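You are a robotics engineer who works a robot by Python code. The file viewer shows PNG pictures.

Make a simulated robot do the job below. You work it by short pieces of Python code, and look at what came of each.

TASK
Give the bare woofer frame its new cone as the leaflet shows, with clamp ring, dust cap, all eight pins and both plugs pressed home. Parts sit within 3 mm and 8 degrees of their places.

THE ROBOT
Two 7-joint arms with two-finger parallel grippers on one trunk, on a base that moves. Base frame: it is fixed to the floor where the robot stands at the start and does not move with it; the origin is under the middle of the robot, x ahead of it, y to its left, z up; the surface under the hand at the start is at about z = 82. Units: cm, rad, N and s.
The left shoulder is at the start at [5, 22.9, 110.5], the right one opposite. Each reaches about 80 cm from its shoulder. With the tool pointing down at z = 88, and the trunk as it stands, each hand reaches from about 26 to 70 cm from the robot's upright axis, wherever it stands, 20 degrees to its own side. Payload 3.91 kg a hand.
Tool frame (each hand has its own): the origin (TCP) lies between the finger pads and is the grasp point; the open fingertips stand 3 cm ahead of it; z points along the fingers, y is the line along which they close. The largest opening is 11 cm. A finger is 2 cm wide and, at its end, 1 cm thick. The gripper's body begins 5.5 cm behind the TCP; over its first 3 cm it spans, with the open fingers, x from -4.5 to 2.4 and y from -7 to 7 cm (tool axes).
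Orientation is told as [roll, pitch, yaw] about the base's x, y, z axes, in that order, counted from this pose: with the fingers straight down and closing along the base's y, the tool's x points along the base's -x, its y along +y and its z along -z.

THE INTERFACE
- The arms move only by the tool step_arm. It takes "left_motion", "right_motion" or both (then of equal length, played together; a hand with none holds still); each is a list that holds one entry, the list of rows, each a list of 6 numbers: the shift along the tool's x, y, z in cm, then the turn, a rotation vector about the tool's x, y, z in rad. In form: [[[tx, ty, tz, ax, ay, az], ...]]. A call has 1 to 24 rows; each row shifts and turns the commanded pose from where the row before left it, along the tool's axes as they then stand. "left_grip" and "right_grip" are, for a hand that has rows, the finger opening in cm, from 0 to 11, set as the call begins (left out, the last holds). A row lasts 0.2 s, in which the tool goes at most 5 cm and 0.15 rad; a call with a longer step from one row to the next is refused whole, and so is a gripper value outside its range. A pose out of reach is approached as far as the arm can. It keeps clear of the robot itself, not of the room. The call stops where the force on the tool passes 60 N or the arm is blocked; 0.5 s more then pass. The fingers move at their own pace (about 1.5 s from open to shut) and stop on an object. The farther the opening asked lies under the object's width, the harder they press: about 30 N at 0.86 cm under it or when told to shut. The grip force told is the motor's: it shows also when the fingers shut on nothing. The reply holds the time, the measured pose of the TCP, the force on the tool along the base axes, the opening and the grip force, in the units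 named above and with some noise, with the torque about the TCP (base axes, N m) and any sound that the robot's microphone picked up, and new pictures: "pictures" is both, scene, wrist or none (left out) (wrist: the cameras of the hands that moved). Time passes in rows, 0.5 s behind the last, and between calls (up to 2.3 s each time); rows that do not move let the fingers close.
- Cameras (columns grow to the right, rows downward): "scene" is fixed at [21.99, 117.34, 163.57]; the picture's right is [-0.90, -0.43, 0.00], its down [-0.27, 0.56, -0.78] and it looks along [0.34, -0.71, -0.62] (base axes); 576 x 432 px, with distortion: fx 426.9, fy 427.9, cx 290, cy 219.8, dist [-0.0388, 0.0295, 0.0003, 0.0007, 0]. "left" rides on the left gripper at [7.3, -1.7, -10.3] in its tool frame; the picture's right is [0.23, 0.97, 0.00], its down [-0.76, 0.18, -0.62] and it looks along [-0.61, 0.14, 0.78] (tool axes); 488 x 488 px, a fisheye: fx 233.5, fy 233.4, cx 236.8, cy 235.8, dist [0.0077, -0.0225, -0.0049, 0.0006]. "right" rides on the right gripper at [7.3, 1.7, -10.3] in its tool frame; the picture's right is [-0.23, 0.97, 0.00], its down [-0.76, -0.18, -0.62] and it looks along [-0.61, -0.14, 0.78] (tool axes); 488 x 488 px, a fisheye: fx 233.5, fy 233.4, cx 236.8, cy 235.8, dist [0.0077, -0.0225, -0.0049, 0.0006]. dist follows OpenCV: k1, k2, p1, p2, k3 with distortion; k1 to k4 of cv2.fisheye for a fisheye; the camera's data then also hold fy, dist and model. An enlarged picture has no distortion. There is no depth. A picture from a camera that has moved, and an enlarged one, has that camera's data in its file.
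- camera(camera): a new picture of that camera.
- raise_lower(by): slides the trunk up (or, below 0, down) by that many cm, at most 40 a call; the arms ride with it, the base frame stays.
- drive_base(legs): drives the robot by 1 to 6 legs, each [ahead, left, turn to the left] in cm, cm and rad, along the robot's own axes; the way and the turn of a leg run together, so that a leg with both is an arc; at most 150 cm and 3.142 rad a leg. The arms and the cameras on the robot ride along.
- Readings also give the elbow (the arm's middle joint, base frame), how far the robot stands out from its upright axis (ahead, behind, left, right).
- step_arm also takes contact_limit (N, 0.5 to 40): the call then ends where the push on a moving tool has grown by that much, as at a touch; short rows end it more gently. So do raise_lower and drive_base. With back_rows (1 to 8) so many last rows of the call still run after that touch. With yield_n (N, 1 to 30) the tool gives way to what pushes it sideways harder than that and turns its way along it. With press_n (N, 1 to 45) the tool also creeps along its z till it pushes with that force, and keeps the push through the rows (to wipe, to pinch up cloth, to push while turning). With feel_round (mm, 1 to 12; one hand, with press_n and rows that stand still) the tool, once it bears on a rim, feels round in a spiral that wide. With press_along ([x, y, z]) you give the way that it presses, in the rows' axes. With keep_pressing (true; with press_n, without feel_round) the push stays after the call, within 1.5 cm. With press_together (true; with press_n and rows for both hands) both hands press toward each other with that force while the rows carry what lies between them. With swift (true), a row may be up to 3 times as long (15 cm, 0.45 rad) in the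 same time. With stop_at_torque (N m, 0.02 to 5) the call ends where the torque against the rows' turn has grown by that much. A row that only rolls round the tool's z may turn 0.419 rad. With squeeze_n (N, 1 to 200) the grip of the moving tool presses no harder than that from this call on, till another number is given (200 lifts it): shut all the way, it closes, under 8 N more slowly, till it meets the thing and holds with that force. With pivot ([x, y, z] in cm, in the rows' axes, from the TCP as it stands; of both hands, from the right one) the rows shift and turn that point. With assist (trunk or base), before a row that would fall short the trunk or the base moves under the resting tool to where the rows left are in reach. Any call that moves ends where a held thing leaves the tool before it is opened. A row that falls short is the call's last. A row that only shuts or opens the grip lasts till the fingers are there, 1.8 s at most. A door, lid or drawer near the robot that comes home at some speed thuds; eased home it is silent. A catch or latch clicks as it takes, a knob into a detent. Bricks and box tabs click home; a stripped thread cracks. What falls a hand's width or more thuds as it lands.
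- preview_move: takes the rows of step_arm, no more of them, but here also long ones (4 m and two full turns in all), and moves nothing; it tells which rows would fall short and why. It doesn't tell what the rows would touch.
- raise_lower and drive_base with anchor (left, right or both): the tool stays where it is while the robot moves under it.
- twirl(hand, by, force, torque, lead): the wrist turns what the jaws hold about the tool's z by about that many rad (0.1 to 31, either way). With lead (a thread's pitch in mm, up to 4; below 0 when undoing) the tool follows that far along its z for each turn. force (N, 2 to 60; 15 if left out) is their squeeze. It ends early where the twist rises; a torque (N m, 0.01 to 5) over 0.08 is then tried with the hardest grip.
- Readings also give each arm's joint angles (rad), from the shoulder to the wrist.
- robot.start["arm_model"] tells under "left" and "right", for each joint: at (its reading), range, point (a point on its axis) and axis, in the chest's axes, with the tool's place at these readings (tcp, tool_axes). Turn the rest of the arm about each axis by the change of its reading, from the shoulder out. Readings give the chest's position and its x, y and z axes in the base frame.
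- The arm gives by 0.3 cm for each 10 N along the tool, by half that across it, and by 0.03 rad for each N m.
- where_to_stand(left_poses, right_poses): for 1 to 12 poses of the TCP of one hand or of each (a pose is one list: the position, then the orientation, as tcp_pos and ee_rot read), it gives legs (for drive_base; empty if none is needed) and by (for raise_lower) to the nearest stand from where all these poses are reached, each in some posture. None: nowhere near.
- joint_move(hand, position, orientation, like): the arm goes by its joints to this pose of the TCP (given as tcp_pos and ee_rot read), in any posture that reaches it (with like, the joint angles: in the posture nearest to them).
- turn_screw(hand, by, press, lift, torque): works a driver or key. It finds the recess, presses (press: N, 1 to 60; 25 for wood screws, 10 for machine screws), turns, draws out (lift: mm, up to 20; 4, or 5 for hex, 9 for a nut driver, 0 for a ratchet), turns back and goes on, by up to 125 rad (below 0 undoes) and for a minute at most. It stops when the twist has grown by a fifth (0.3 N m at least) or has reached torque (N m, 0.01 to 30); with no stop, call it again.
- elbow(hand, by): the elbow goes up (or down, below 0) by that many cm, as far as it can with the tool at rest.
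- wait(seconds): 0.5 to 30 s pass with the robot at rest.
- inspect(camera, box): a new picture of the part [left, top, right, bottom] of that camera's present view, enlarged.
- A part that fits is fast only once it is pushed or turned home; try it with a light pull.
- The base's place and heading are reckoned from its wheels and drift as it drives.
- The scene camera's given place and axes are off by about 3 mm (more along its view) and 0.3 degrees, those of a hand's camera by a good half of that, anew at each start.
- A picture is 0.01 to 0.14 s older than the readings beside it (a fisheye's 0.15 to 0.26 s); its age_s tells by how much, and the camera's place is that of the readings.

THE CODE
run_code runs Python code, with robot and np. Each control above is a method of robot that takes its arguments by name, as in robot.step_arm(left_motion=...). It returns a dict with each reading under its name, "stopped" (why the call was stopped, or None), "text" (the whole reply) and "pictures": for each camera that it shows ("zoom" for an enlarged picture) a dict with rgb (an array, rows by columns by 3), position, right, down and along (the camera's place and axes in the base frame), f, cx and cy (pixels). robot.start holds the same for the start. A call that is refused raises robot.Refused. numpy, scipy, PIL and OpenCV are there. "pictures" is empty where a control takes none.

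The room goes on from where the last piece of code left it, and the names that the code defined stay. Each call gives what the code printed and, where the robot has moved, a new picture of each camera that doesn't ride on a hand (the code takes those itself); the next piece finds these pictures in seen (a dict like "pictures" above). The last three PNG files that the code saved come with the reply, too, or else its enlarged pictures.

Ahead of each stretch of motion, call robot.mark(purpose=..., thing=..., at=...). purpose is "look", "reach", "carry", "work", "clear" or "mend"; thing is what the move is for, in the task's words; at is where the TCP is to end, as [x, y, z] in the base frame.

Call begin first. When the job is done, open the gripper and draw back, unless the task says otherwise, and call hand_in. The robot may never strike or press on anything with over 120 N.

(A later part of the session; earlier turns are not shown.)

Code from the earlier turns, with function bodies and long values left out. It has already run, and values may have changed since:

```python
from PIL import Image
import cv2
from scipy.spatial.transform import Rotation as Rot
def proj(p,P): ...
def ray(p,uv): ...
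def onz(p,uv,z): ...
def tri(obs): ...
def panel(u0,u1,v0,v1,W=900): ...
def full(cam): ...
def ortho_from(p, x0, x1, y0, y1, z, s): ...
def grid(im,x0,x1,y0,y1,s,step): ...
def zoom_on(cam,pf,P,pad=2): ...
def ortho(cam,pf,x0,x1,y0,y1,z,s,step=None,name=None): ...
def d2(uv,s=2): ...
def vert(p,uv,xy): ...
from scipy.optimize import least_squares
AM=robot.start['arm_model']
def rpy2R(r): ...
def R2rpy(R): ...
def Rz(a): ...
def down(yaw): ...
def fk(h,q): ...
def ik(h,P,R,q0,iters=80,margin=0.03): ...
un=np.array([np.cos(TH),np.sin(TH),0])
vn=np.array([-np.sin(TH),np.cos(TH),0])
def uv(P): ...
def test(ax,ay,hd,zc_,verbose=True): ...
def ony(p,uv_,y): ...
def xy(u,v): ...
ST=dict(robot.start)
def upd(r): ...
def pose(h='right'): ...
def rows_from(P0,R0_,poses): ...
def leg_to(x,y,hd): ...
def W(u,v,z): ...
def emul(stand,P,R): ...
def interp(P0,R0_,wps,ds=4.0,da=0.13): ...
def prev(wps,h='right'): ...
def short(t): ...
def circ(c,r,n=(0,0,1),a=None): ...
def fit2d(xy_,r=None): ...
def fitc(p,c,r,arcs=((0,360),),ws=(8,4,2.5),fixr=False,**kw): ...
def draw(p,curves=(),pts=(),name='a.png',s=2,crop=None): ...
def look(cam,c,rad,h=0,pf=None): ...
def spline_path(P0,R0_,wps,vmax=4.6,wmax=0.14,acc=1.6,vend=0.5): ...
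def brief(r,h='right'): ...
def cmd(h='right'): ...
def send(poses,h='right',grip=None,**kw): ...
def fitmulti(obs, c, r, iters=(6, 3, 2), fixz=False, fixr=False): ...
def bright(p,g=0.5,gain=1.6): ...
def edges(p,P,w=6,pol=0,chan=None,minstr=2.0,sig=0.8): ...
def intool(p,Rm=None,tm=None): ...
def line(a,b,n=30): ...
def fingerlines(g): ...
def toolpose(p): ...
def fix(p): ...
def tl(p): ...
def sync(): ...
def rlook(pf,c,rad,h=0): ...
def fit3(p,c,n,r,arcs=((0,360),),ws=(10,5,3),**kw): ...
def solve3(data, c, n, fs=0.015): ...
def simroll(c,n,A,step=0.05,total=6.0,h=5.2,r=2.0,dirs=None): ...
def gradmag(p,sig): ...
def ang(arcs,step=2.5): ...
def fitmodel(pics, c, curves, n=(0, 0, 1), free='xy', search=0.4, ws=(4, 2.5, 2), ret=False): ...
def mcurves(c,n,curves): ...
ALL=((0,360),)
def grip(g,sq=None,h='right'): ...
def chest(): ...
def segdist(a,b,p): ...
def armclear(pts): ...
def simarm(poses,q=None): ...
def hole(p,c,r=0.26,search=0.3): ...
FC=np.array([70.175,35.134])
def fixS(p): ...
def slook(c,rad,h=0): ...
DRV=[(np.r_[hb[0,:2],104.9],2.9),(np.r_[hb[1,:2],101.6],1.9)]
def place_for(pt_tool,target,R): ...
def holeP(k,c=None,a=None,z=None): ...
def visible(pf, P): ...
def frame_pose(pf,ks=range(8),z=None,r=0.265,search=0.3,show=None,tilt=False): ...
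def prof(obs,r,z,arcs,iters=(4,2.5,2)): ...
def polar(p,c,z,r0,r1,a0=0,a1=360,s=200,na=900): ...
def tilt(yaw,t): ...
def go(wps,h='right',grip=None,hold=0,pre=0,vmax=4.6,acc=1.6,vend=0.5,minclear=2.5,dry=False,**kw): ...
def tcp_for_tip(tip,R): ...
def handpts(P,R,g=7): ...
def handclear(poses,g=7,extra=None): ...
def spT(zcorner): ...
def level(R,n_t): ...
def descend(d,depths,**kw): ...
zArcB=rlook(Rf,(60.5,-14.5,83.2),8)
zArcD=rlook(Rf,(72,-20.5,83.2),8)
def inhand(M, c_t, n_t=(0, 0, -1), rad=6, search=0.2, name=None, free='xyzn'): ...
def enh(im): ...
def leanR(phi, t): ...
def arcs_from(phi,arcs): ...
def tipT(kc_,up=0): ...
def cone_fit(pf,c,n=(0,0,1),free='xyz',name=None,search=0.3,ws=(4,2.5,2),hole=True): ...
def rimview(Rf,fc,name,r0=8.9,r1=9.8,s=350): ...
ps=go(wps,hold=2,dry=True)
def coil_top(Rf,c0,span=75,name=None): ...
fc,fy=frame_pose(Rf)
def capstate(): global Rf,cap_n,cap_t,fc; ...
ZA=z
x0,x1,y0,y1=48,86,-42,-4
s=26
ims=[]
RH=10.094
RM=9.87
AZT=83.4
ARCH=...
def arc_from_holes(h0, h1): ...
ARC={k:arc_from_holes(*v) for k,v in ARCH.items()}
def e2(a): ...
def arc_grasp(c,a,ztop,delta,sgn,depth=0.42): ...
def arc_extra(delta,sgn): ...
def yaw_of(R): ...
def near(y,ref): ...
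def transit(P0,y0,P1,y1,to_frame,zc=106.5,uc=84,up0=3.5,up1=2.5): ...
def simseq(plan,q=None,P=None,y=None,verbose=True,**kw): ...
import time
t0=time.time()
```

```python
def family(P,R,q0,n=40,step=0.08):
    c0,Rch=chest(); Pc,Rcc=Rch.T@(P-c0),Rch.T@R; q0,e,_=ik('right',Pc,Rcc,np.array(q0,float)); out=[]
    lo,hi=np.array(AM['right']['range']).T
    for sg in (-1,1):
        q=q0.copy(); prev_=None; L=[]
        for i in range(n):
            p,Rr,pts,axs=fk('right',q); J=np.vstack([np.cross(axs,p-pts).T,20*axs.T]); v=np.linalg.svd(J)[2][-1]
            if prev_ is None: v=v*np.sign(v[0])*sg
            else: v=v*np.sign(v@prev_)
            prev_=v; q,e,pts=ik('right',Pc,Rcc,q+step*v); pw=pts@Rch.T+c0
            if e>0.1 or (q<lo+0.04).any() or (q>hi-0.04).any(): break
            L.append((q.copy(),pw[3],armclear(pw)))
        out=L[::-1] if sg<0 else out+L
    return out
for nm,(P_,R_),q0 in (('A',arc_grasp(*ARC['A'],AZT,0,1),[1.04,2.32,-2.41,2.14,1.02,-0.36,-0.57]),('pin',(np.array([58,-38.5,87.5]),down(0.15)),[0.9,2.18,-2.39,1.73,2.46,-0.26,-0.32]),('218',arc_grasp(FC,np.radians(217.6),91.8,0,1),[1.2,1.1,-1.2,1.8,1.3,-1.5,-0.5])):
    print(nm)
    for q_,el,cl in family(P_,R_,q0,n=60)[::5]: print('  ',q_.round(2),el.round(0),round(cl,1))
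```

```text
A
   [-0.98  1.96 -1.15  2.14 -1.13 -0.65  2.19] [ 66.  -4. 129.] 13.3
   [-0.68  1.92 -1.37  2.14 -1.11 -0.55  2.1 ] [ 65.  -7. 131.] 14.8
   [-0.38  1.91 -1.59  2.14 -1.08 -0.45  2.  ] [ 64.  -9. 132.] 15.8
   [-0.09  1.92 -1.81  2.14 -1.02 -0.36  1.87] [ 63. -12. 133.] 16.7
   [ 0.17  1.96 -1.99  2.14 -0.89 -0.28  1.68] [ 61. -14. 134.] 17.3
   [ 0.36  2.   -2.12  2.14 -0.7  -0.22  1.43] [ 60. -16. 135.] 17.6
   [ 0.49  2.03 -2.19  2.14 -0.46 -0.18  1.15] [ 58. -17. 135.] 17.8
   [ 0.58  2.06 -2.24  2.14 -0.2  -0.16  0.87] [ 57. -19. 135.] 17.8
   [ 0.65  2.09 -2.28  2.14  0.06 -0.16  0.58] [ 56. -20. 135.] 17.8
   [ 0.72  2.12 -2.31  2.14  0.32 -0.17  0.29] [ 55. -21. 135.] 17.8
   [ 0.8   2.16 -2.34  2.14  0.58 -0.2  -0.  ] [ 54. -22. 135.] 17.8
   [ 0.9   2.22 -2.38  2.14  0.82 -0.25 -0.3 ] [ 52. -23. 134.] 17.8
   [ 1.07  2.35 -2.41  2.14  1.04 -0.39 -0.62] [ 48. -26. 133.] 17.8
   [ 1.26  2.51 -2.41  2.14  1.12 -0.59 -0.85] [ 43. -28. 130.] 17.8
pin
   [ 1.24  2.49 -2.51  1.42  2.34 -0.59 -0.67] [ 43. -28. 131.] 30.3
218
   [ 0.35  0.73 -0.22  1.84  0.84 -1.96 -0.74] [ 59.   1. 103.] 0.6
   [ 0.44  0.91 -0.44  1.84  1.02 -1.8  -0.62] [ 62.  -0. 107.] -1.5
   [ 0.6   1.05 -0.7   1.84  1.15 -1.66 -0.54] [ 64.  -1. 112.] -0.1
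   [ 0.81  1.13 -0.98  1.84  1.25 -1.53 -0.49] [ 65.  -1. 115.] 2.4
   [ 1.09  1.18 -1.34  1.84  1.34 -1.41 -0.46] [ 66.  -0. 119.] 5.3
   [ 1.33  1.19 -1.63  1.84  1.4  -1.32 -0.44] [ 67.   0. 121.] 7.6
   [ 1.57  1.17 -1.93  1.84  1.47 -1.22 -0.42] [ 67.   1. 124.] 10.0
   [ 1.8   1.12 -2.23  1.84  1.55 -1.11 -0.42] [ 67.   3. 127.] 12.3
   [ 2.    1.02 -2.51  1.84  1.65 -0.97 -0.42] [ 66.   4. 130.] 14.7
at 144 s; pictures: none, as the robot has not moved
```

```python
from scipy.optimize import minimize
LO,HI=np.array(AM['right']['range']).T
def simQ(ps,q,dz=0):
    c0,Rch=chest(); c0=c0+[0,0,dz]; Q=[];mn=99;em=0; q=np.array(q,float)
    for P,R in ps:
        q,e,pts=ik('right',Rch.T@(P-c0),Rch.T@R,q,iters=12); Q.append(q); em=max(em,e)
        if P[1]>-15: mn=min(mn,armclear(pts@Rch.T+c0))
    return np.array(Q),mn,em
def hclear(ps,g,ex):
    base=handpts(np.zeros(3),np.eye(3),g); base=base if ex is None else np.vstack([base,ex])
    ps2=ps+[((a[0]+b[0])/2,a[1]) for a,b in zip(ps[:-1],ps[1:])]
    pts=np.vstack([P+base@R.T for P,R in ps2]); mn=99
    for top,rad in DRV:
        dh=np.linalg.norm(pts[:,:2]-top[:2],axis=1)-rad; dzz=pts[:,2]-top[2]
        mn=min(mn,np.where((dh<0)&(dzz<0),np.maximum(dh,dzz),np.hypot(np.maximum(dh,0),np.maximum(dzz,0))).min())
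    v=pts[:,:2]@vn[:2]; u=pts[:,:2]@un[:2]
    wall=np.hypot(np.maximum(np.abs(v+12.7)-0.2,0),np.maximum(pts[:,2]-88.4,0)).min()
    blk=np.hypot(np.hypot(np.maximum(np.abs(v+6.4)-4.5,0),np.maximum(np.abs(u-72)-10.5,0)),np.maximum(pts[:,2]-90,0)).min()
    return mn,min(wall,blk)
def mkwps(x,P0,R0,y0,P1,R1,y1,up0,up1):
    # x: 2 mid points (u,v,z) and 2 yaw fractions
    m=[W(*x[0:3]),W(*x[3:6])]; f=[0,x[6],x[7],1,1]
    pts=[P0+[0,0,up0]]+m+[P1+[0,0,up1],P1]
    l0=Rot.from_matrix(down(y0).T@R0).as_rotvec(); l1=Rot.from_matrix(down(y1).T@R1).as_rotvec(); g=[0,0.35,0.65,1,1]
    return [(p,down(y0+(y1-y0)*ff)@Rot.from_rotvec(l0+(l1-l0)*gg).as_matrix()) for p,ff,gg in zip(pts,f,g)]
def plan_leg(P0,R0,y0,P1,R1,y1,q,to_frame,ex=None,g=3,up0=3,up1=2.5,j1=None,n=260,x0=None,seed=0,dz=0,verbose=True,name=''):
    rng=np.random.default_rng(seed)
    if x0 is None: x0=np.array([82,-19,102,84,4,105,0.35,0.65]) if to_frame else np.array([84,4,105,82,-19,102,0.35,0.65])
    def ev(x):
        ps=spline_path(P0,R0,mkwps(x,P0,R0,y0,P1,R1,y1,up0,up1)); Q,mn,em=simQ(ps,q,dz); hc,wc=hclear(ps,g,ex)
        PP=np.array([P0]+[p[0] for p in ps]); D=np.diff(PP,axis=0); L=np.linalg.norm(D,axis=1).sum(); bend=(np.diff(D,axis=0)**2).sum()
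        dq=np.abs(np.diff(np.vstack([q,Q]),axis=0)).max(); mar=np.minimum(Q-LO,HI-Q); mar[:,3]+=0.1
        c=0.1*L+0.25*len(ps)+0.03*bend+3*max(0,3.5-mn)**2+6*max(0,2.8-hc)**2+6*max(0,2.0-wc)**2+30*max(0,em-0.05)+300*max(0,0.12-mar.min())**2+200*max(0,dq-0.26)**2+5*max(0,len(ps)-22)
        if to_frame: c+=25*max(0,(j1 or 1.3)-Q[-1,0])**2+10*max(0,Q[-1,0]-1.7)**2
        else: c+=25*(Q[-1,0]-(j1 or 1.2))**2
        c+=40*(max(0,-0.05-min(x[6],x[7]))+max(0,max(x[6],x[7])-1.05)+max(0,x[6]-x[7]-0.02))
        return c,ps,Q,(mn,hc,wc,em,dq,mar.min(),L)
    best=ev(x0); bx=x0; sg=np.array([3,3,2,3,3,2,0.15,0.15]); s=1.0
    for i in range(n):
        x=bx+s*sg*rng.normal(size=8)*(rng.random(8)<0.5); r_=ev(x)
        if r_[0]<best[0]: best,bx=r_,x; s=min(s*1.2,1.3)
        else: s=max(s*0.975,0.15)
    c,ps,Q,inf=best
    if verbose: print(name,'cost %.1f'%c,len(ps),'rows arm %.1f hand %.1f wall %.1f err %.2f dq %.2f mar %.2f L %.0f'%inf,'q',Q[-1].round(2),'x',bx.round(1))
    return ps,Q[-1],bx
def simseq2(plan,n=120):
    q=np.array(ST['right_joint angles']); P,R=cmd(); y=yaw_of(R)
    for nm,delta,sgn,yt,phi,yf in plan:
        Pg,Rg=arc_grasp(*ARC[nm],AZT,np.radians(delta),sgn); yt=near(yaw_of(Rg),np.radians(yt))
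        Pp,Rp=arc_grasp(FC,np.radians(phi),91.8,np.radians(delta),sgn); yf=near(yaw_of(Rp),np.radians(yf))
        ps,q,x=plan_leg(P,R,y,Pg,Rg,yt,q,False,n=n,name=nm+' reach')
        ps,q,x=plan_leg(Pg,Rg,yt,Pp,Rp,yf,q,True,ex=arc_extra(np.radians(delta),sgn),n=n,name=nm+' carry')
        P,R,y=Pp,Rp,yf
t0=time.time(); simseq2([('D',0,-1,11,37.6,127),('B',-20,1,79,307.6,197),('A',0,1,98,217.6,127),('C',0,1,5,127.6,37)]); print(time.time()-t0)
```

```text
D reach cost 12.8 19 rows arm 3.6 hand 3.5 wall 6.7 err 0.01 dq 0.14 mar 0.35 L 72 q [ 1.17  2.09 -2.22  1.5   2.02 -0.62  0.03] x [ 82.4   1.8 100.2  83.7  -9.1 100.3   0.5   0.7]
D carry cost 13.8 22 rows arm 6.0 hand 3.4 wall 5.5 err 0.01 dq 0.16 mar 0.37 L 76 q [ 1.28  0.66 -1.29  0.65  1.35 -1.45 -1.14] x [ 84.4 -14.8  99.2  85.3   0.6  99.8   0.5   0.8]
B reach cost 14.6 21 rows arm 6.9 hand 2.7 wall 3.0 err 0.02 dq 0.16 mar 0.21 L 82 q [ 1.17  2.22 -2.25  2.12  1.17 -0.6  -0.25] x [ 86.   -0.4 103.8  77.1 -18.5 101.3   0.3   1. ]
B carry cost 13.4 20 rows arm 6.8 hand 2.8 wall 2.3 err 0.00 dq 0.24 mar 0.26 L 68 q [ 1.16  1.28 -1.41  1.57  1.45 -1.34 -2.04] x [ 84.8 -14.9  96.2  82.    1.7 101.5   0.4   0.7]
A reach cost 13.7 21 rows arm 7.3 hand 2.9 wall 5.6 err 0.02 dq 0.19 mar 0.11 L 74 q [ 1.16  2.42 -2.42  2.14  1.09 -0.48 -0.73] x [ 83.6  -9.3 100.5  77.8 -20.7  94.8   0.5   0.8]
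A carry cost 17.5 22 rows arm 4.9 hand 2.7 wall 2.3 err 0.01 dq 0.24 mar 0.11 L 87 q [ 1.05  1.18 -1.29  1.84  1.33 -1.43 -0.46] x [ 86.4 -16.5  96.4  83.9  -4.2 100.4   0.4   0.8]
C reach cost 19.9 23 rows arm 5.3 hand 3.4 wall 6.3 err 0.02 dq 0.13 mar 0.13 L 83 q [ 1.15  2.35 -2.38  1.73  1.9  -0.46  0.07] x [ 84.9 -10.8  99.5  82.4 -17.2  98.9   0.6   0.7]
C carry cost 26.9 24 rows arm 5.2 hand 3.0 wall 3.0 err 0.00 dq 0.11 mar 0.14 L 95 q [ 1.23  0.74 -1.36  1.26  1.34 -1.47  0.96] x [ 77.4 -26.1  93.6  87.5  -7.3  96.3   0.4   0.9]
53.143786907196045
at 144 s; pictures: none, as the robot has not moved
```

```python
OBS=[(np.array([x_,y_]),1.3,85.9) for x_,y_ in [(57.9,-32.2),(62.9,-31.5),(67.8,-30.7),(72.8,-30.0),(58.8,-38.1),(63.8,-37.4),(68.7,-36.6),(73.7,-35.9),(80.4,-26.7),(81.3,-33.3)]]
FTOP=[91.8]
_hc0=hclear
def hclear(ps,g,ex):
    mn,wc=_hc0(ps,g,ex)
    base=handpts(np.zeros(3),np.eye(3),g)[:18]; base=base if ex is None else np.vstack([base,ex])
    PP=np.array([p[0] for p in ps]); far=(np.linalg.norm((PP-PP[0])[:,:2],axis=1)>1.5)&(np.linalg.norm((PP-PP[-1])[:,:2],axis=1)>1.5)
    pts=np.vstack([P+base@R.T for (P,R),f_ in zip(ps,far) if f_])
    for c_,r_,zt in OBS+[(FC,11.3,FTOP[0]),(np.array([68,-18]),16,83.6)]:
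        wc=min(wc,0.5+np.hypot(np.maximum(np.linalg.norm(pts[:,:2]-c_,axis=1)-r_,0),np.maximum(pts[:,2]-zt,0)).min())
    return mn,wc
def run_leg(ps,hold=2,grip=None,**kw):
    P,R=cmd(); ps=ps+[ps[-1]]*hold
    if len(ps)>24: ps=ps[:24]
    t=robot.preview_move(right_motion=[rows_from(P,R,ps)])['text']
    if 'short' in t: raise ValueError(t)
    return send(ps,grip=grip,**kw)
YAW=[yaw_of(cmd()[1])]
Rf=sync(); P,R=cmd(); y=yaw_of(R)
Pg,Rg=arc_grasp(*ARC['D'],AZT,0,-1); yt=near(yaw_of(Rg),np.radians(11))
ps,q,x=plan_leg(P,R,y,Pg+[0,0,2.2],Rg,yt,np.array(ST['right_joint angles']),False,g=5.05,up0=4,up1=2,n=300)
for p_ in ps: print(np.round(uv(p_[0]),1),p_[0][2].round(1),end=' | ')
```

```text
cost 13.3 20 rows arm 3.2 hand 2.8 wall 4.4 err 0.01 dq 0.13 mar 0.35 L 72 q [ 1.15  2.15 -2.14  1.55  1.96 -0.69  0.06] x [ 81.5   3.7 102.1  82.1 -14.6  98.7   0.7   1. ]
[74.4 23.9] 93.0 | [74.4 23.9] 95.8 | [74.8 23.1] 97.4 | [75.8 20.8] 98.8 | [77.2 17.5] 100.0 | [78.7 13.5] 101.0 | [80.2  9.4] 101.7 | [81.2  5.6] 102.0 | [81.7  1.7] 102.0 | [82.2 -2.8] 101.5 | [82.4 -7.3] 100.6 | [ 82.4 -11.7] 99.5 | [ 81.7 -16. ] 98.3 | [ 79.7 -19.9] 97.3 | [ 77.  -23.4] 96.2 | [ 74.  -26.7] 95.0 | [ 71.  -29.6] 93.2 | [ 69.1 -31.2] 90.7 | [ 69.1 -31.3] 88.6 | [ 69.1 -31.3] 88.1 |
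at 144 s; pictures: none, as the robot has not moved
```

```python
robot.mark(purpose='reach',thing='arc',at=Pg.tolist())
r=run_leg(ps)
Rf=sync(); Image.fromarray(Rf['rgb']).resize((976,976),Image.LANCZOS).save('a.png')
c_,a_=ARC['D']; z=rlook(Rf,np.r_[c_+9.3*e2(a_),AZT],8.5); Image.fromarray(z['rgb']).resize((976,976),Image.LANCZOS).save('b.png')
z2=slook(np.r_[FC,90],12.5); Image.fromarray(z2['rgb']).resize((1152,int(1152*z2['rgb'].shape[0]/z2['rgb'].shape[1])),Image.LANCZOS).save('c.png')
```

```text
t 148.2 right pos [72.87, -20.86, 88.31] rot [0.002, -0.003, 0.19] F [-0.5, -0.5, 0.0] T [-0.02, 0.05, -0.02] gap 5.04 gf 0.1 elbow [52.9, -24.49, 129.51] q [1.196, 2.178, -2.143, 1.552, 1.922, -0.716, 0.068] chest z 124.6
   left_mean force: [0.22, -0.01, -0.03]
   right_mean force: [0.32, 0.22, 0.23]
   right joints allow a turn about the tool's z of: [3.491, -3.142]
   off cmd [-0.05 -0.09  0.18] [ 0.003 -0.003 -0.003]
at 148 s; pictures: scene, a.png, b.png, c.png
```

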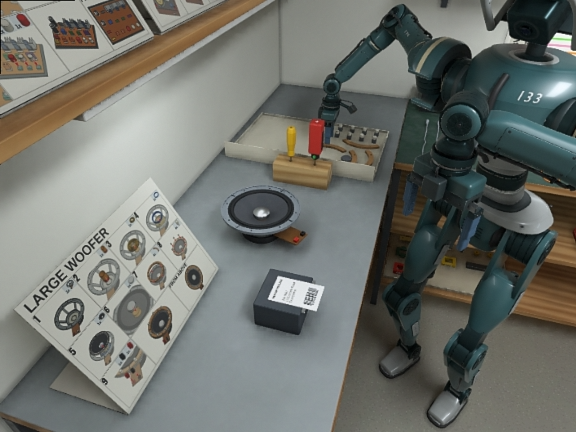

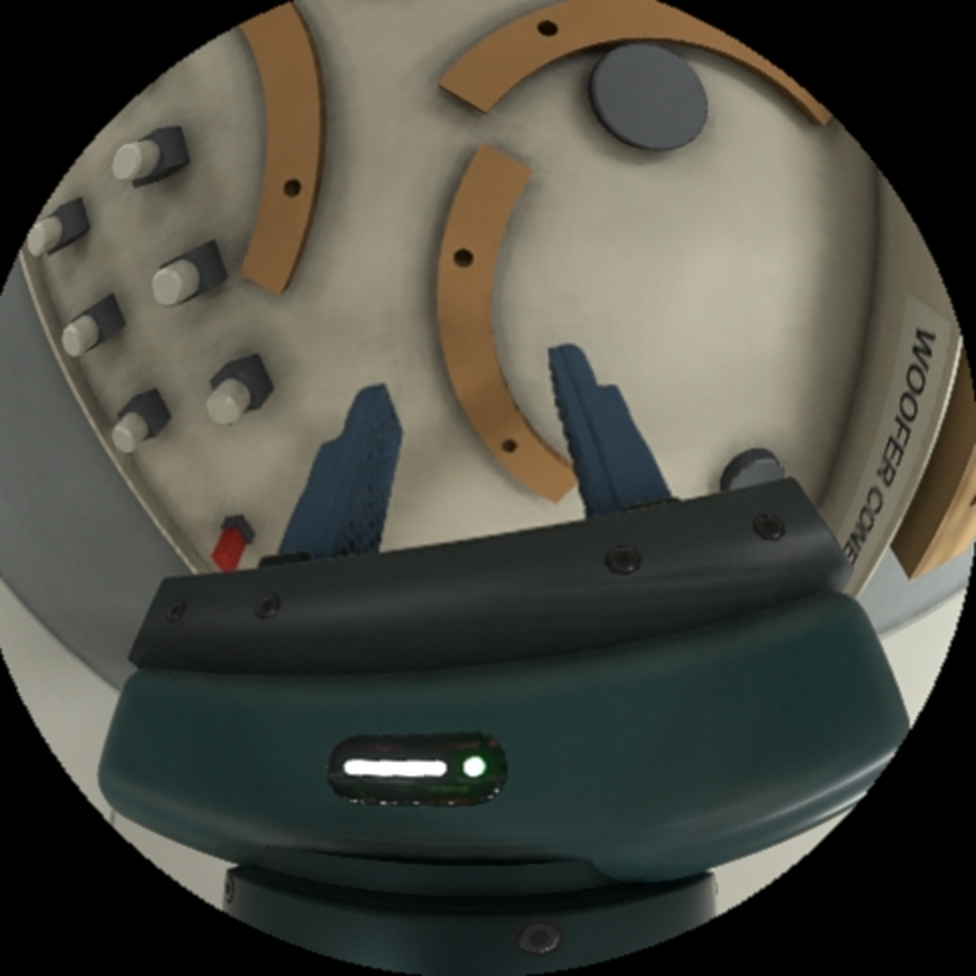

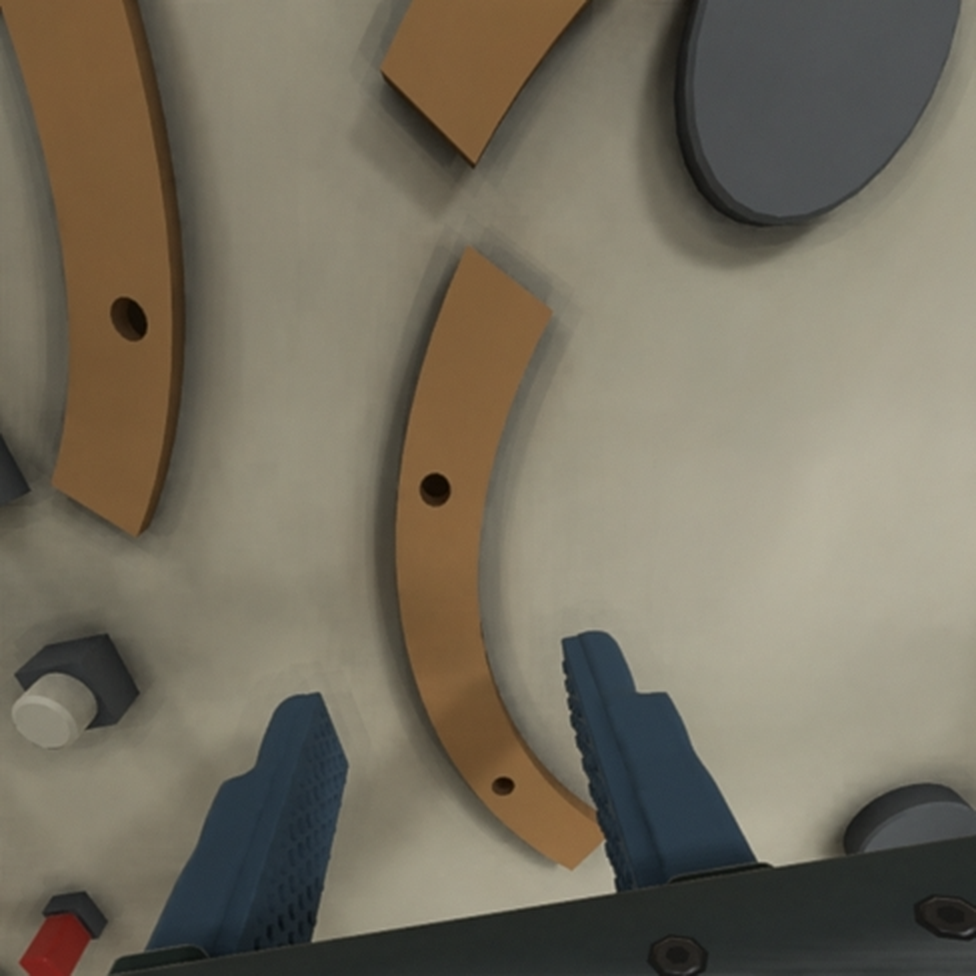

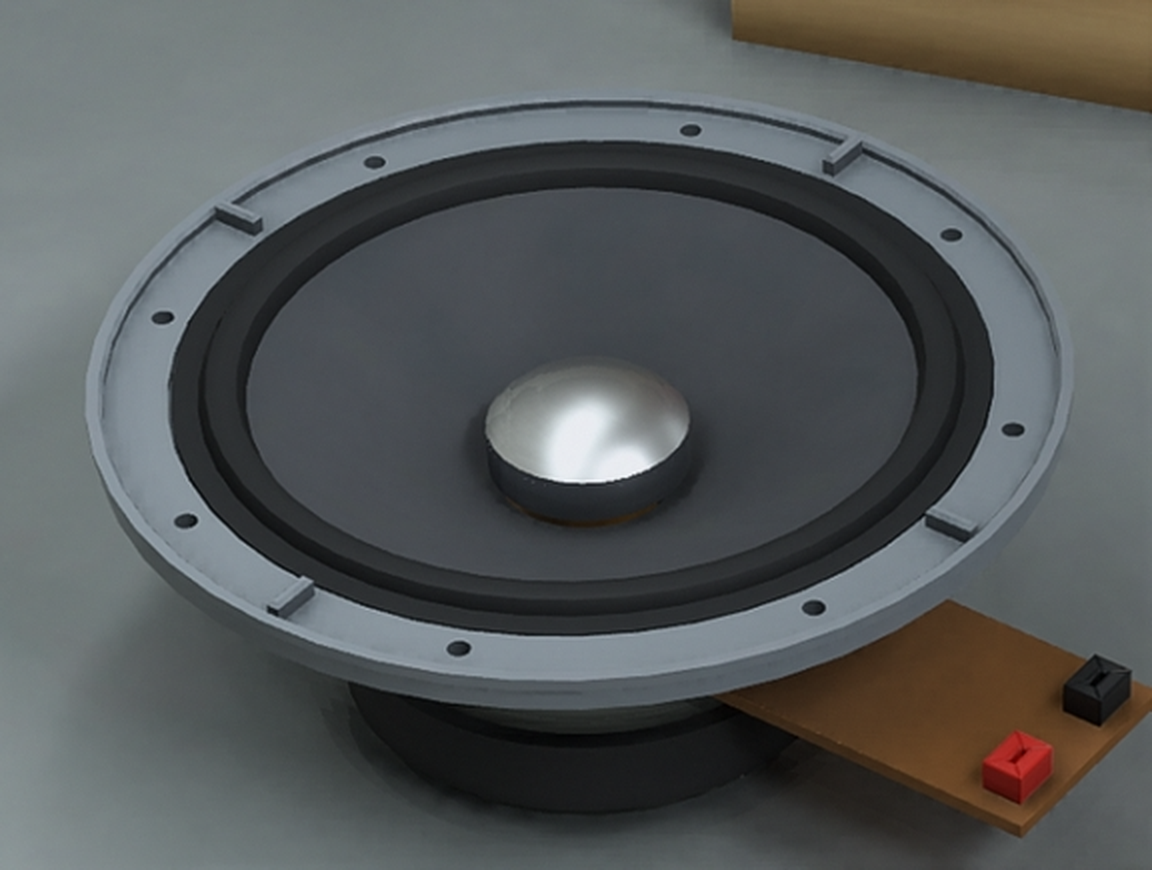

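```python
def hole_ray(pf,P,r,search=0.35,n=(0,0,1),arcs=ALL,zoomr=0.9):
    zz=rlook(pf,P,zoomr); c,_,res=fitmodel(zz,P,[(r,0,arcs)],n=n,search=search,ws=(4,2.5)); c2,rr,res,pts=fitc(zz,c,r,arcs=arcs,ws=(3,2))
    return ray(zz,proj(zz,c2))[0],c2,rr,res,len(pts),cv2.resize(draw(zz,[circ(c2,rr)],name=None,s=1),(400,400))
c_,a_=ARC['D']; ims=[]; rays=[]
for da in (-np.pi/8,np.pi/8):
    d,c2,rr,res,n_,im=hole_ray(Rf,np.r_[c_+RH*e2(a_+da),AZT],0.31); ims.append(im); rays.append(d); print(c2.round(3),rr,res,n_)
Image.fromarray(np.hstack(ims)).save('a.png')
o_=Rf['position']; hp=lambda z_:[o_+d*(z_-o_[2])/d[2] for d in rays]
from scipy.optimize import brentq
zt=brentq(lambda z_:np.linalg.norm(hp(z_)[0]-hp(z_)[1])-2*RH*np.sin(np.pi/8),80,86); print('top z',zt)
c_,a_=arc_from_holes(*[h[:2] for h in hp(zt)]); print(c_,np.degrees(a_))
z=rlook(Rf,np.r_[c_+9.3*e2(a_),zt],8.0)
for r0 in (8.95,10.8):
    e,ok=edges(z,circ(np.r_[c_,zt],r0,a=a_+np.radians(np.linspace(-42,42,43))),5,chan=(1,0,-1)); q_=onz(z,e[ok],zt)[:,:2]-c_; print(r0,np.linalg.norm(q_,axis=1).round(2))
for a0 in (-43.5,43.5):
    e,ok=edges(z,np.array([np.r_[c_+r_*e2(a_+np.radians(a0)),zt] for r_ in np.linspace(9.1,10.7,9)]),7,chan=(1,0,-1)); q_=onz(z,e[ok],zt)[:,:2]-c_; print(a0,np.degrees(near(np.arctan2(q_[:,1],q_[:,0])-a_,0)).round(2))
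zc_=rlook(Rf,[66,-26,83.2],1.6); Image.fromarray(bright(zc_)['rgb']).resize((976,976),Image.LANCZOS).save('b.png')
```

```text
[ 68.986 -20.947  83.4  ] 0.3236229654296577 0.0013847100497264564 144
[ 76.56  -19.491  83.4  ] 0.32300349594376193 0.0016474350072363808 144
top z 83.37563795681649
[ 71.024 -11.06 ] -79.11734252304694
8.95 [9.05 9.05 9.05 9.05 9.05 9.05 9.05 9.05 9.05 9.05 9.05 9.05 9.05 9.05 9.05 9.05 9.05 9.05 9.04 9.03 9.03 9.02 9.01 9.   8.98 8.97 8.96 8.94 8.92 8.9  8.89
 8.87 8.85 8.83 8.81 8.79 8.77 8.76 8.73 8.7  8.75 9.03 9.2 ]
10.8 [10.85 10.86 10.85 10.85 10.86 10.86 10.86 10.85 10.86 10.85 10.86 10.85 10.85 10.85 10.86 10.85 10.84 10.85 10.85 10.85 10.85 10.85 10.85 10.85 10.85 10.84
 10.84 10.84 10.84 10.83 10.84 10.84 10.84 10.84 10.84 10.84 10.84 10.84 10.84 10.84 10.84 10.83 10.83]
-43.5 [-43.61 -43.62 -43.62 -43.62 -43.62 -43.61 -43.6  -43.62 -43.6 ]
43.5 [43.43 43.62 43.5  43.5  43.48 43.45 43.47 43.45]
at 148 s; pictures: a.png, b.png
```

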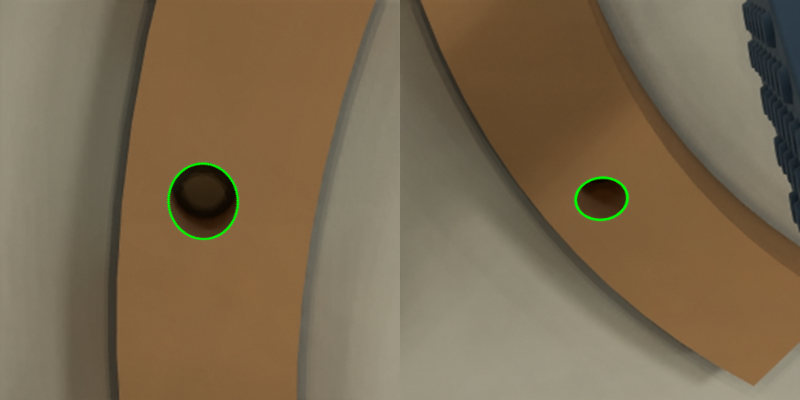

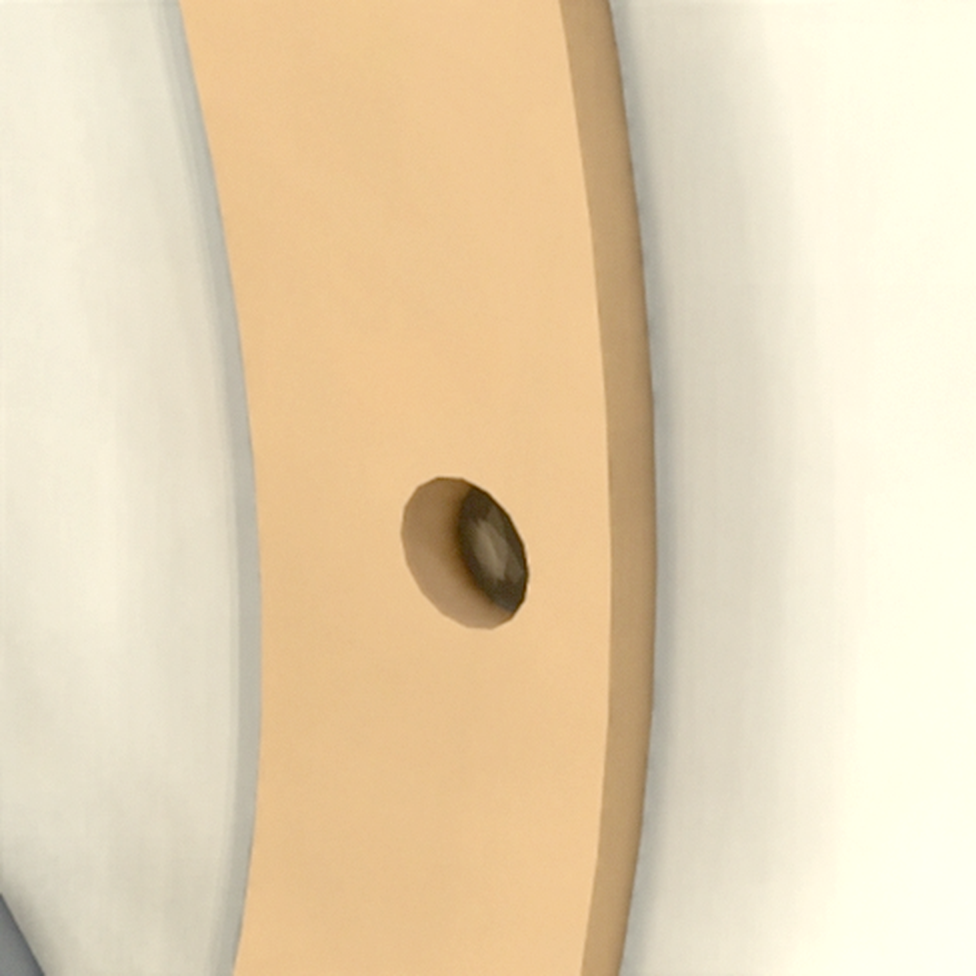

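```python
RM=9.92; ARI,ARO,AHS,ATH,AHR=9.05,10.85,np.radians(43.55),0.8,0.3235
def arc_curves(T=None):
    # list of (points(top), outward normals) in the arc's frame
    a=np.linspace(-AHS+0.03,AHS-0.03,70); E=np.c_[np.cos(a),np.sin(a),0*a]; out=[(ARO*E,E),(ARI*E,-E)]
    for s_ in (-1,1):
        r_=np.linspace(ARI+0.2,ARO-0.2,12)[:,None]; out.append((r_*np.r_[e2(s_*AHS),0],np.tile(np.r_[e2(s_*(AHS+np.pi/2)),0],(12,1))))
    return out
def occluded(pf,Pw,gap):
    P,R=toolpose(pf); o=R.T@(pf['position']-P); q=(Pw-P)@R; occ=np.zeros(len(q),bool)
    for t in np.linspace(0.0,0.97,60):
        p=q+(o-q)*t; ay=np.abs(p[:,1]); th=np.where(p[:,2]>1.0,1.2,1.9)
        occ|=(np.abs(p[:,0])<1.2)&(ay>gap/2-0.15)&(ay<gap/2+th)&(p[:,2]<3.1)&(p[:,2]>-5.5)
        occ|=(p[:,0]<2.6)&(p[:,0]>-4.7)&(ay<7.2)&(p[:,2]<-5.0)
    return occ
def arc_fit(pf,c,M,tilt=False,name=None,ws=(6,3,2),fitT=False,quiet=False):
    global ATH
    c=np.array(c,float); gap=ST['right_finger_gap']; o=pf['position']
    zs=[rlook(pf,c+M@np.r_[9.95*e2(a),0],3.3) if visible(pf,c+M@np.r_[9.95*e2(a),0]) else None for a in np.radians((-29,0,29))]
    for w in ws:
        data=[]
        for z in zs:
            if z is None: continue
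            for pts,nr in arc_curves():
                vis=((o-(c+pts@M.T))*(nr@M.T)).sum(1)>0; pm=pts-np.outer(vis,[0,0,ATH]); Pw=c+pm@M.T
                e,ok=edges(z,c+pts@M.T-np.outer(vis,M[:,2])*ATH,w*1.5,chan=(1,0,-1),minstr=3.0); ok&=~occluded(pf,Pw,gap); ok[1:-1]&=(vis[:-2]==vis[2:])
                if ok.any(): data.append((z,e[ok],ray(z,e[ok]),pts[ok],nr[ok],vis[ok],1.0))
            for s_ in (-1,1):
                a=np.radians(np.arange(0,360,10)); E=np.c_[np.cos(a),np.sin(a),0*a]; pts=np.r_[RH*e2(s_*np.pi/8),0]+AHR*E; Pw=c+pts@M.T
                e,ok=edges(z,Pw,w*1.5,minstr=3.0); ok&=~occluded(pf,Pw,gap)
                if ok.any(): data.append((z,e[ok],ray(z,e[ok]),pts[ok],E[ok],np.zeros(ok.sum(),bool),1.0))
        D=np.vstack([d[2] for d in data]); PT=np.vstack([d[3] for d in data]); NR=np.vstack([d[4] for d in data]); VS=np.concatenate([d[5] for d in data])
        piv=np.array([9.4,0,0])
        def un_(v):
            M1=M@Rot.from_rotvec([v[4]*tilt,v[5]*tilt,v[3]]).as_matrix(); return c+M@piv+v[:3]-M1@piv,M1,ATH+v[6]*fitT
        def f(v):
            c1,M1,T=un_(v); oo=M1.T@(o-c1); dd=D@M1; t=(-T*VS-oo[2])/dd[:,2]; q=oo+dd*t[:,None]
            return np.r_[((q-PT)*NR).sum(1),1e-4*v]
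        r_=least_squares(f,np.zeros(7),loss='cauchy',f_scale=0.008); c,M,T=un_(r_.x)
        if fitT: ATH=T
    if name: Image.fromarray(np.hstack([draw(z,[],np.vstack([d[1] for d in data if d[0] is z]+[np.zeros((1,2))]),None,s=1) for z in zs if z is not None])).save(name)
    if not quiet: print('arc c',c.round(3),'az %.2f'%np.degrees(np.arctan2(M[1,0],M[0,0])),'n',M[:,2].round(4),'res %.4f n=%d'%(np.median(np.abs(r_.fun[:-7])),len(D)),'T %.3f'%ATH if fitT else '')
    return c,M
ac,aM=arc_fit(Rf,np.r_[c_,zt],Rz(a_),name='a.png',fitT=True)
ac2,aM2=arc_fit(Rf,ac,aM,tilt=True)
```

```text
arc c [ 71.024 -11.055  83.368] az -79.15 n [0. 0. 1.] res 0.0036 n=318 T 0.805
arc c [ 71.025 -11.058  83.474] az -79.15 n [ 0.004 -0.01   1.   ] res 0.0029 n=318
at 148 s; pictures: a.png
```

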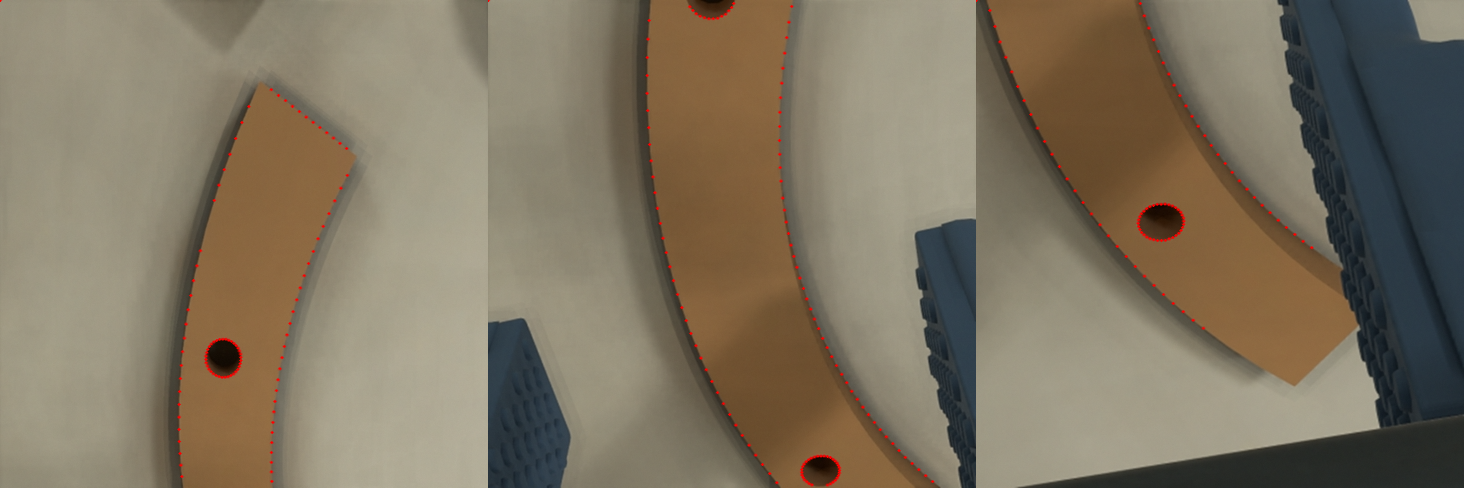

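```python
def az_of(M): return np.arctan2(M[1,0],M[0,0])
def arc_down(ac,aM,delta,sgn,g=2.8,depth=0.42):
    Pg,Rg=arc_grasp(ac[:2],az_of(aM),(ac+aM@[RM,0,0])[2],delta,sgn,depth); P,R=cmd(); h=P[2]-Pg[2]
    ps=[(Pg+[0,0,h*f_],Rg) for f_ in (0.7,0.35,0.12,0,0,0)]
    robot.mark(purpose='reach',thing='arc',at=Pg.tolist())
    r=send(ps,grip=g,contact_limit=3)
    pf=sync(); c,M=arc_fit(pf,ac,aM,name='a.png',ws=(14,6,3,2)); P,R=cmd()
    gp=c+M@np.r_[RM*e2(delta),0]; print('grip point in tool',(R.T@(gp-P)).round(3),'yaw err %.2f'%np.degrees(near(yaw_of(R)-az_of(M)-delta+sgn*np.pi/2,0)))
    return r,pf,c,M
r,Rf,ac,aM=arc_down(ac,aM,0,-1)
```

```text
t 149.8 right pos [72.75, -20.87, 85.8] rot [-0.006, 0.003, 0.189] F [0.7, 0.0, -0.4] T [0.0, -0.02, 0.0] gap 2.80 gf 0.0 elbow [53.86, -23.65, 128.07] q [1.234, 2.121, -2.232, 1.511, 1.925, -0.663, 0.08] chest z 124.6
   left_mean force: [-0.01, -0.15, -0.16]
   right_mean force: [0.01, 0.17, -0.12]
   right joints allow a turn about the tool's z of: [3.491, -3.142]
   off cmd [-0.14 -0.07 -0.1 ] [-0.006  0.002 -0.   ]
arc c [ 70.961 -11.142  83.338] az -79.04 n [0. 0. 1.] res 0.0031 n=238 
grip point in tool [-0.029 -0.058  2.555] yaw err -0.17
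at 150 s; pictures: scene, a.png
```

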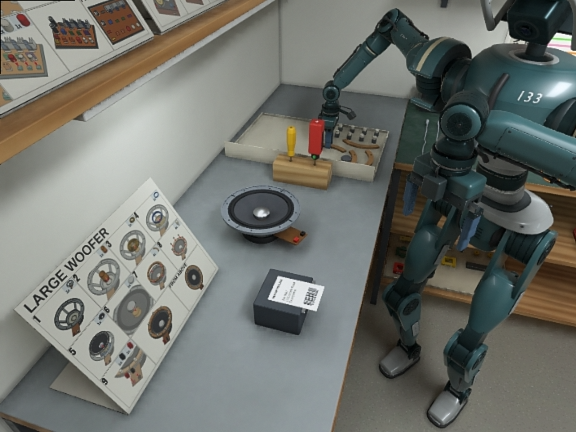

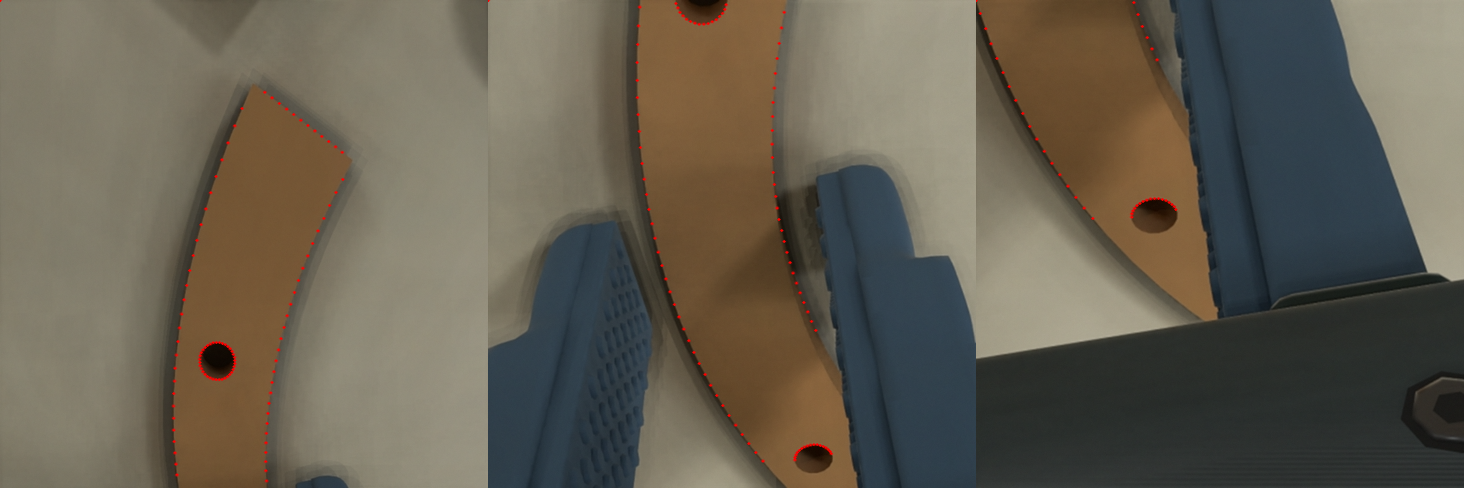

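```python
r=grip(0,18)
Rf=sync(); ac,aM=arc_fit(Rf,ac,aM,name='a.png',ws=(10,5,3,2)); ac2,aM2=arc_fit(Rf,ac,aM,tilt=True)
P,R=cmd(); at_c=R.T@(ac-P); at_M=R.T@aM; print(at_c+at_M@[RM,0,0])
def arc_target(fc,fy,k,h,inward=0.03):
    phi=fy+np.pi/4+k*np.pi/2; Mw=Rz(phi); cw=np.r_[fc[:2]-inward*e2(phi),91.8+fc[2]+h]
    Rt=Mw@at_M.T; return cw-Rt@at_c,Rt
y=yaw_of(R); Pp,Rp=arc_target(np.r_[FC,0],np.radians(-7.3),0,1.6); yf=near(yaw_of(Rp),np.radians(127))
ps,q,x=plan_leg(P,R,y,Pp,Rp,yf,np.array(ST['right_joint angles']),True,ex=arc_extra(0,-1),g=1.9,up0=3.5,up1=1.5,n=300)
for p_ in ps: print(np.round(uv(p_[0]),1),p_[0][2].round(1),end=' | ')
```

```text
t 150.8 right pos [72.74, -20.88, 85.8] rot [-0.007, 0.003, 0.189] F [0.1, 0.9, 2.0] T [0.0, -0.03, 0.03] gap 1.75 gf 16.0 elbow [53.86, -23.65, 128.07] q [1.236, 2.121, -2.234, 1.511, 1.925, -0.663, 0.08] chest z 124.6
   left_mean force: [0.14, -0.04, -0.15]
   right_mean force: [0.06, 0.02, 0.71]
   right joints allow a turn about the tool's z of: [3.491, -3.142]
   off cmd [-0.07 -0.07 -0.09] [0.001 0.    0.001]
arc c [ 70.708 -11.131  83.343] az -77.56 n [0. 0. 1.] res 0.0030 n=167 
arc c [ 70.72  -11.135  83.413] az -77.64 n [ 0.005 -0.007  1.   ] res 0.0018 n=167 
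[-0.038  0.014  2.557]
 cost 13.3 21 rows arm 5.9 hand 2.8 wall 3.2 err 0.02 dq 0.13 mar 0.34 L 74 q [ 1.3   0.69 -1.32  0.71  1.37 -1.46 -1.08] x [ 81.8 -13.3  99.3  86.7  -0.2  98.6   0.5   0.6]
[ 69.  -31.3] 87.2 | [ 69.  -31.3] 89.7 | [ 69.6 -30.5] 91.9 | [ 71.2 -28.6] 93.9 | [ 73.4 -25.9] 95.8 | [ 75.9 -22.7] 97.3 | [ 78.4 -19.2] 98.5 | [ 80.6 -15.7] 99.1 | [ 82.3 -12.4] 99.3 | [84.2 -8.2] 99.1 | [85.8 -3.9] 98.8 | [86.8  0.5] 98.6 | [86.9  5.1] 98.5 | [86.6  9.6] 98.4 | [86.1 14.1] 98.3 | [85.4 18.6] 98.3 | [84.5 23.1] 98.1 | [83.6 27.4] 97.9 | [83.2 29.1] 97.6 | [83.2 29.2] 96.5 | [83.2 29.2] 96.0 |
at 151 s; pictures: scene, a.png
```

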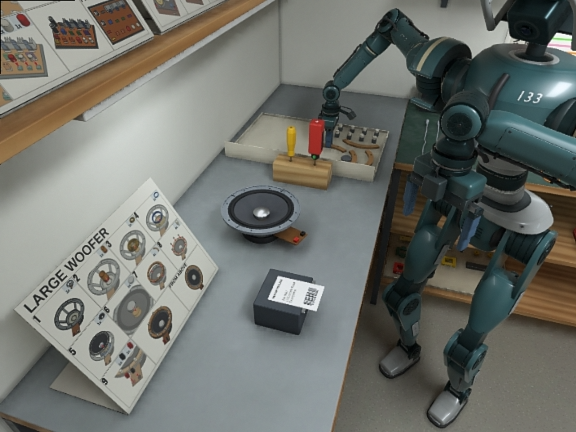

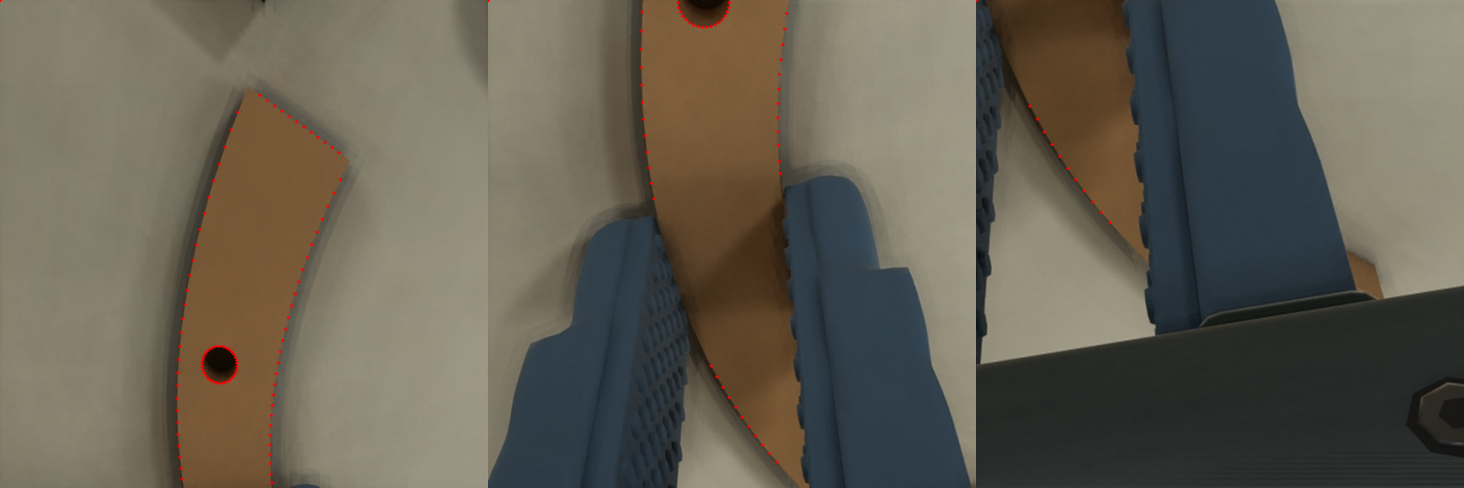

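```python
robot.mark(purpose='carry',thing='arc',at=(Pp-[0,0,1.6]).tolist())
r=run_leg(ps)
def arc_state(k,ks,tilt=True,name='a.png'):
    global Rf,fc,fy,at_c,at_M,ac,aM
    Rf=sync(); P,R=cmd(); fc,fy=frame_pose(Rf,ks=ks,show='c.png')
    ac,aM=arc_fit(Rf,P+R@at_c,R@at_M,tilt=tilt,name=name,ws=(8,4,2.5,2)); at_c=R.T@(ac-P); at_M=R.T@aM
    phi=fy+np.pi/4+k*np.pi/2; F=Rz(phi); o=np.r_[fc[:2],91.8+fc[2]]
    for a in (-AHS,-np.pi/8,0,np.pi/8,AHS):
        pl=np.r_[RH*e2(a),0]; d=Rz(a).T@(F.T@(ac+aM@pl-o)-pl); print('  at %5.1f: radial %.3f tang %.3f up %.3f'%(np.degrees(a),*d))
    print('  grip point in tool',(at_c+at_M@[RM,0,0]).round(3))
Image.fromarray(sync()['rgb']).resize((976,976),Image.LANCZOS).save('b.png')
arc_state(0,range(8))
```

```text
t 155.5 right pos [77.93, 41.15, 96.06] rot [-0.008, 0.0, 2.202] F [0.4, 0.3, -0.6] T [0.05, -0.01, -0.02] gap 1.74 gf 16.3 elbow [63.31, 14.88, 118.37] q [1.295, 0.7, -1.29, 0.737, 1.353, -1.475, -1.07] chest z 124.6
   left_mean force: [0.19, -0.59, 0.22]
   right_mean force: [0.21, 0.36, -0.42]
   right joints allow a turn about the tool's z of: [4.014, -1.92]
   off cmd [-0.08 -0.    0.1 ] [0.001 0.002 0.002]
frame from holes [4, 7] [70.151 35.156  0.008] yaw -7.33  res 0.0000
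arc c [69.803 35.123 93.769] az 37.77 n [0.007 0.008 1.   ] res 0.0030 n=168 
  at -43.6: radial -0.344 tang -0.051 up 1.896
  at -22.5: radial -0.346 tang 0.077 up 1.868
  at   0.0: radial -0.297 tang 0.204 up 1.852
  at  22.5: radial -0.203 tang 0.304 up 1.853
  at  43.6: radial -0.087 tang 0.358 up 1.868
  grip point in tool [-0.034  0.015  2.558]
at 156 s; pictures: scene, b.png, c.png, a.png
```

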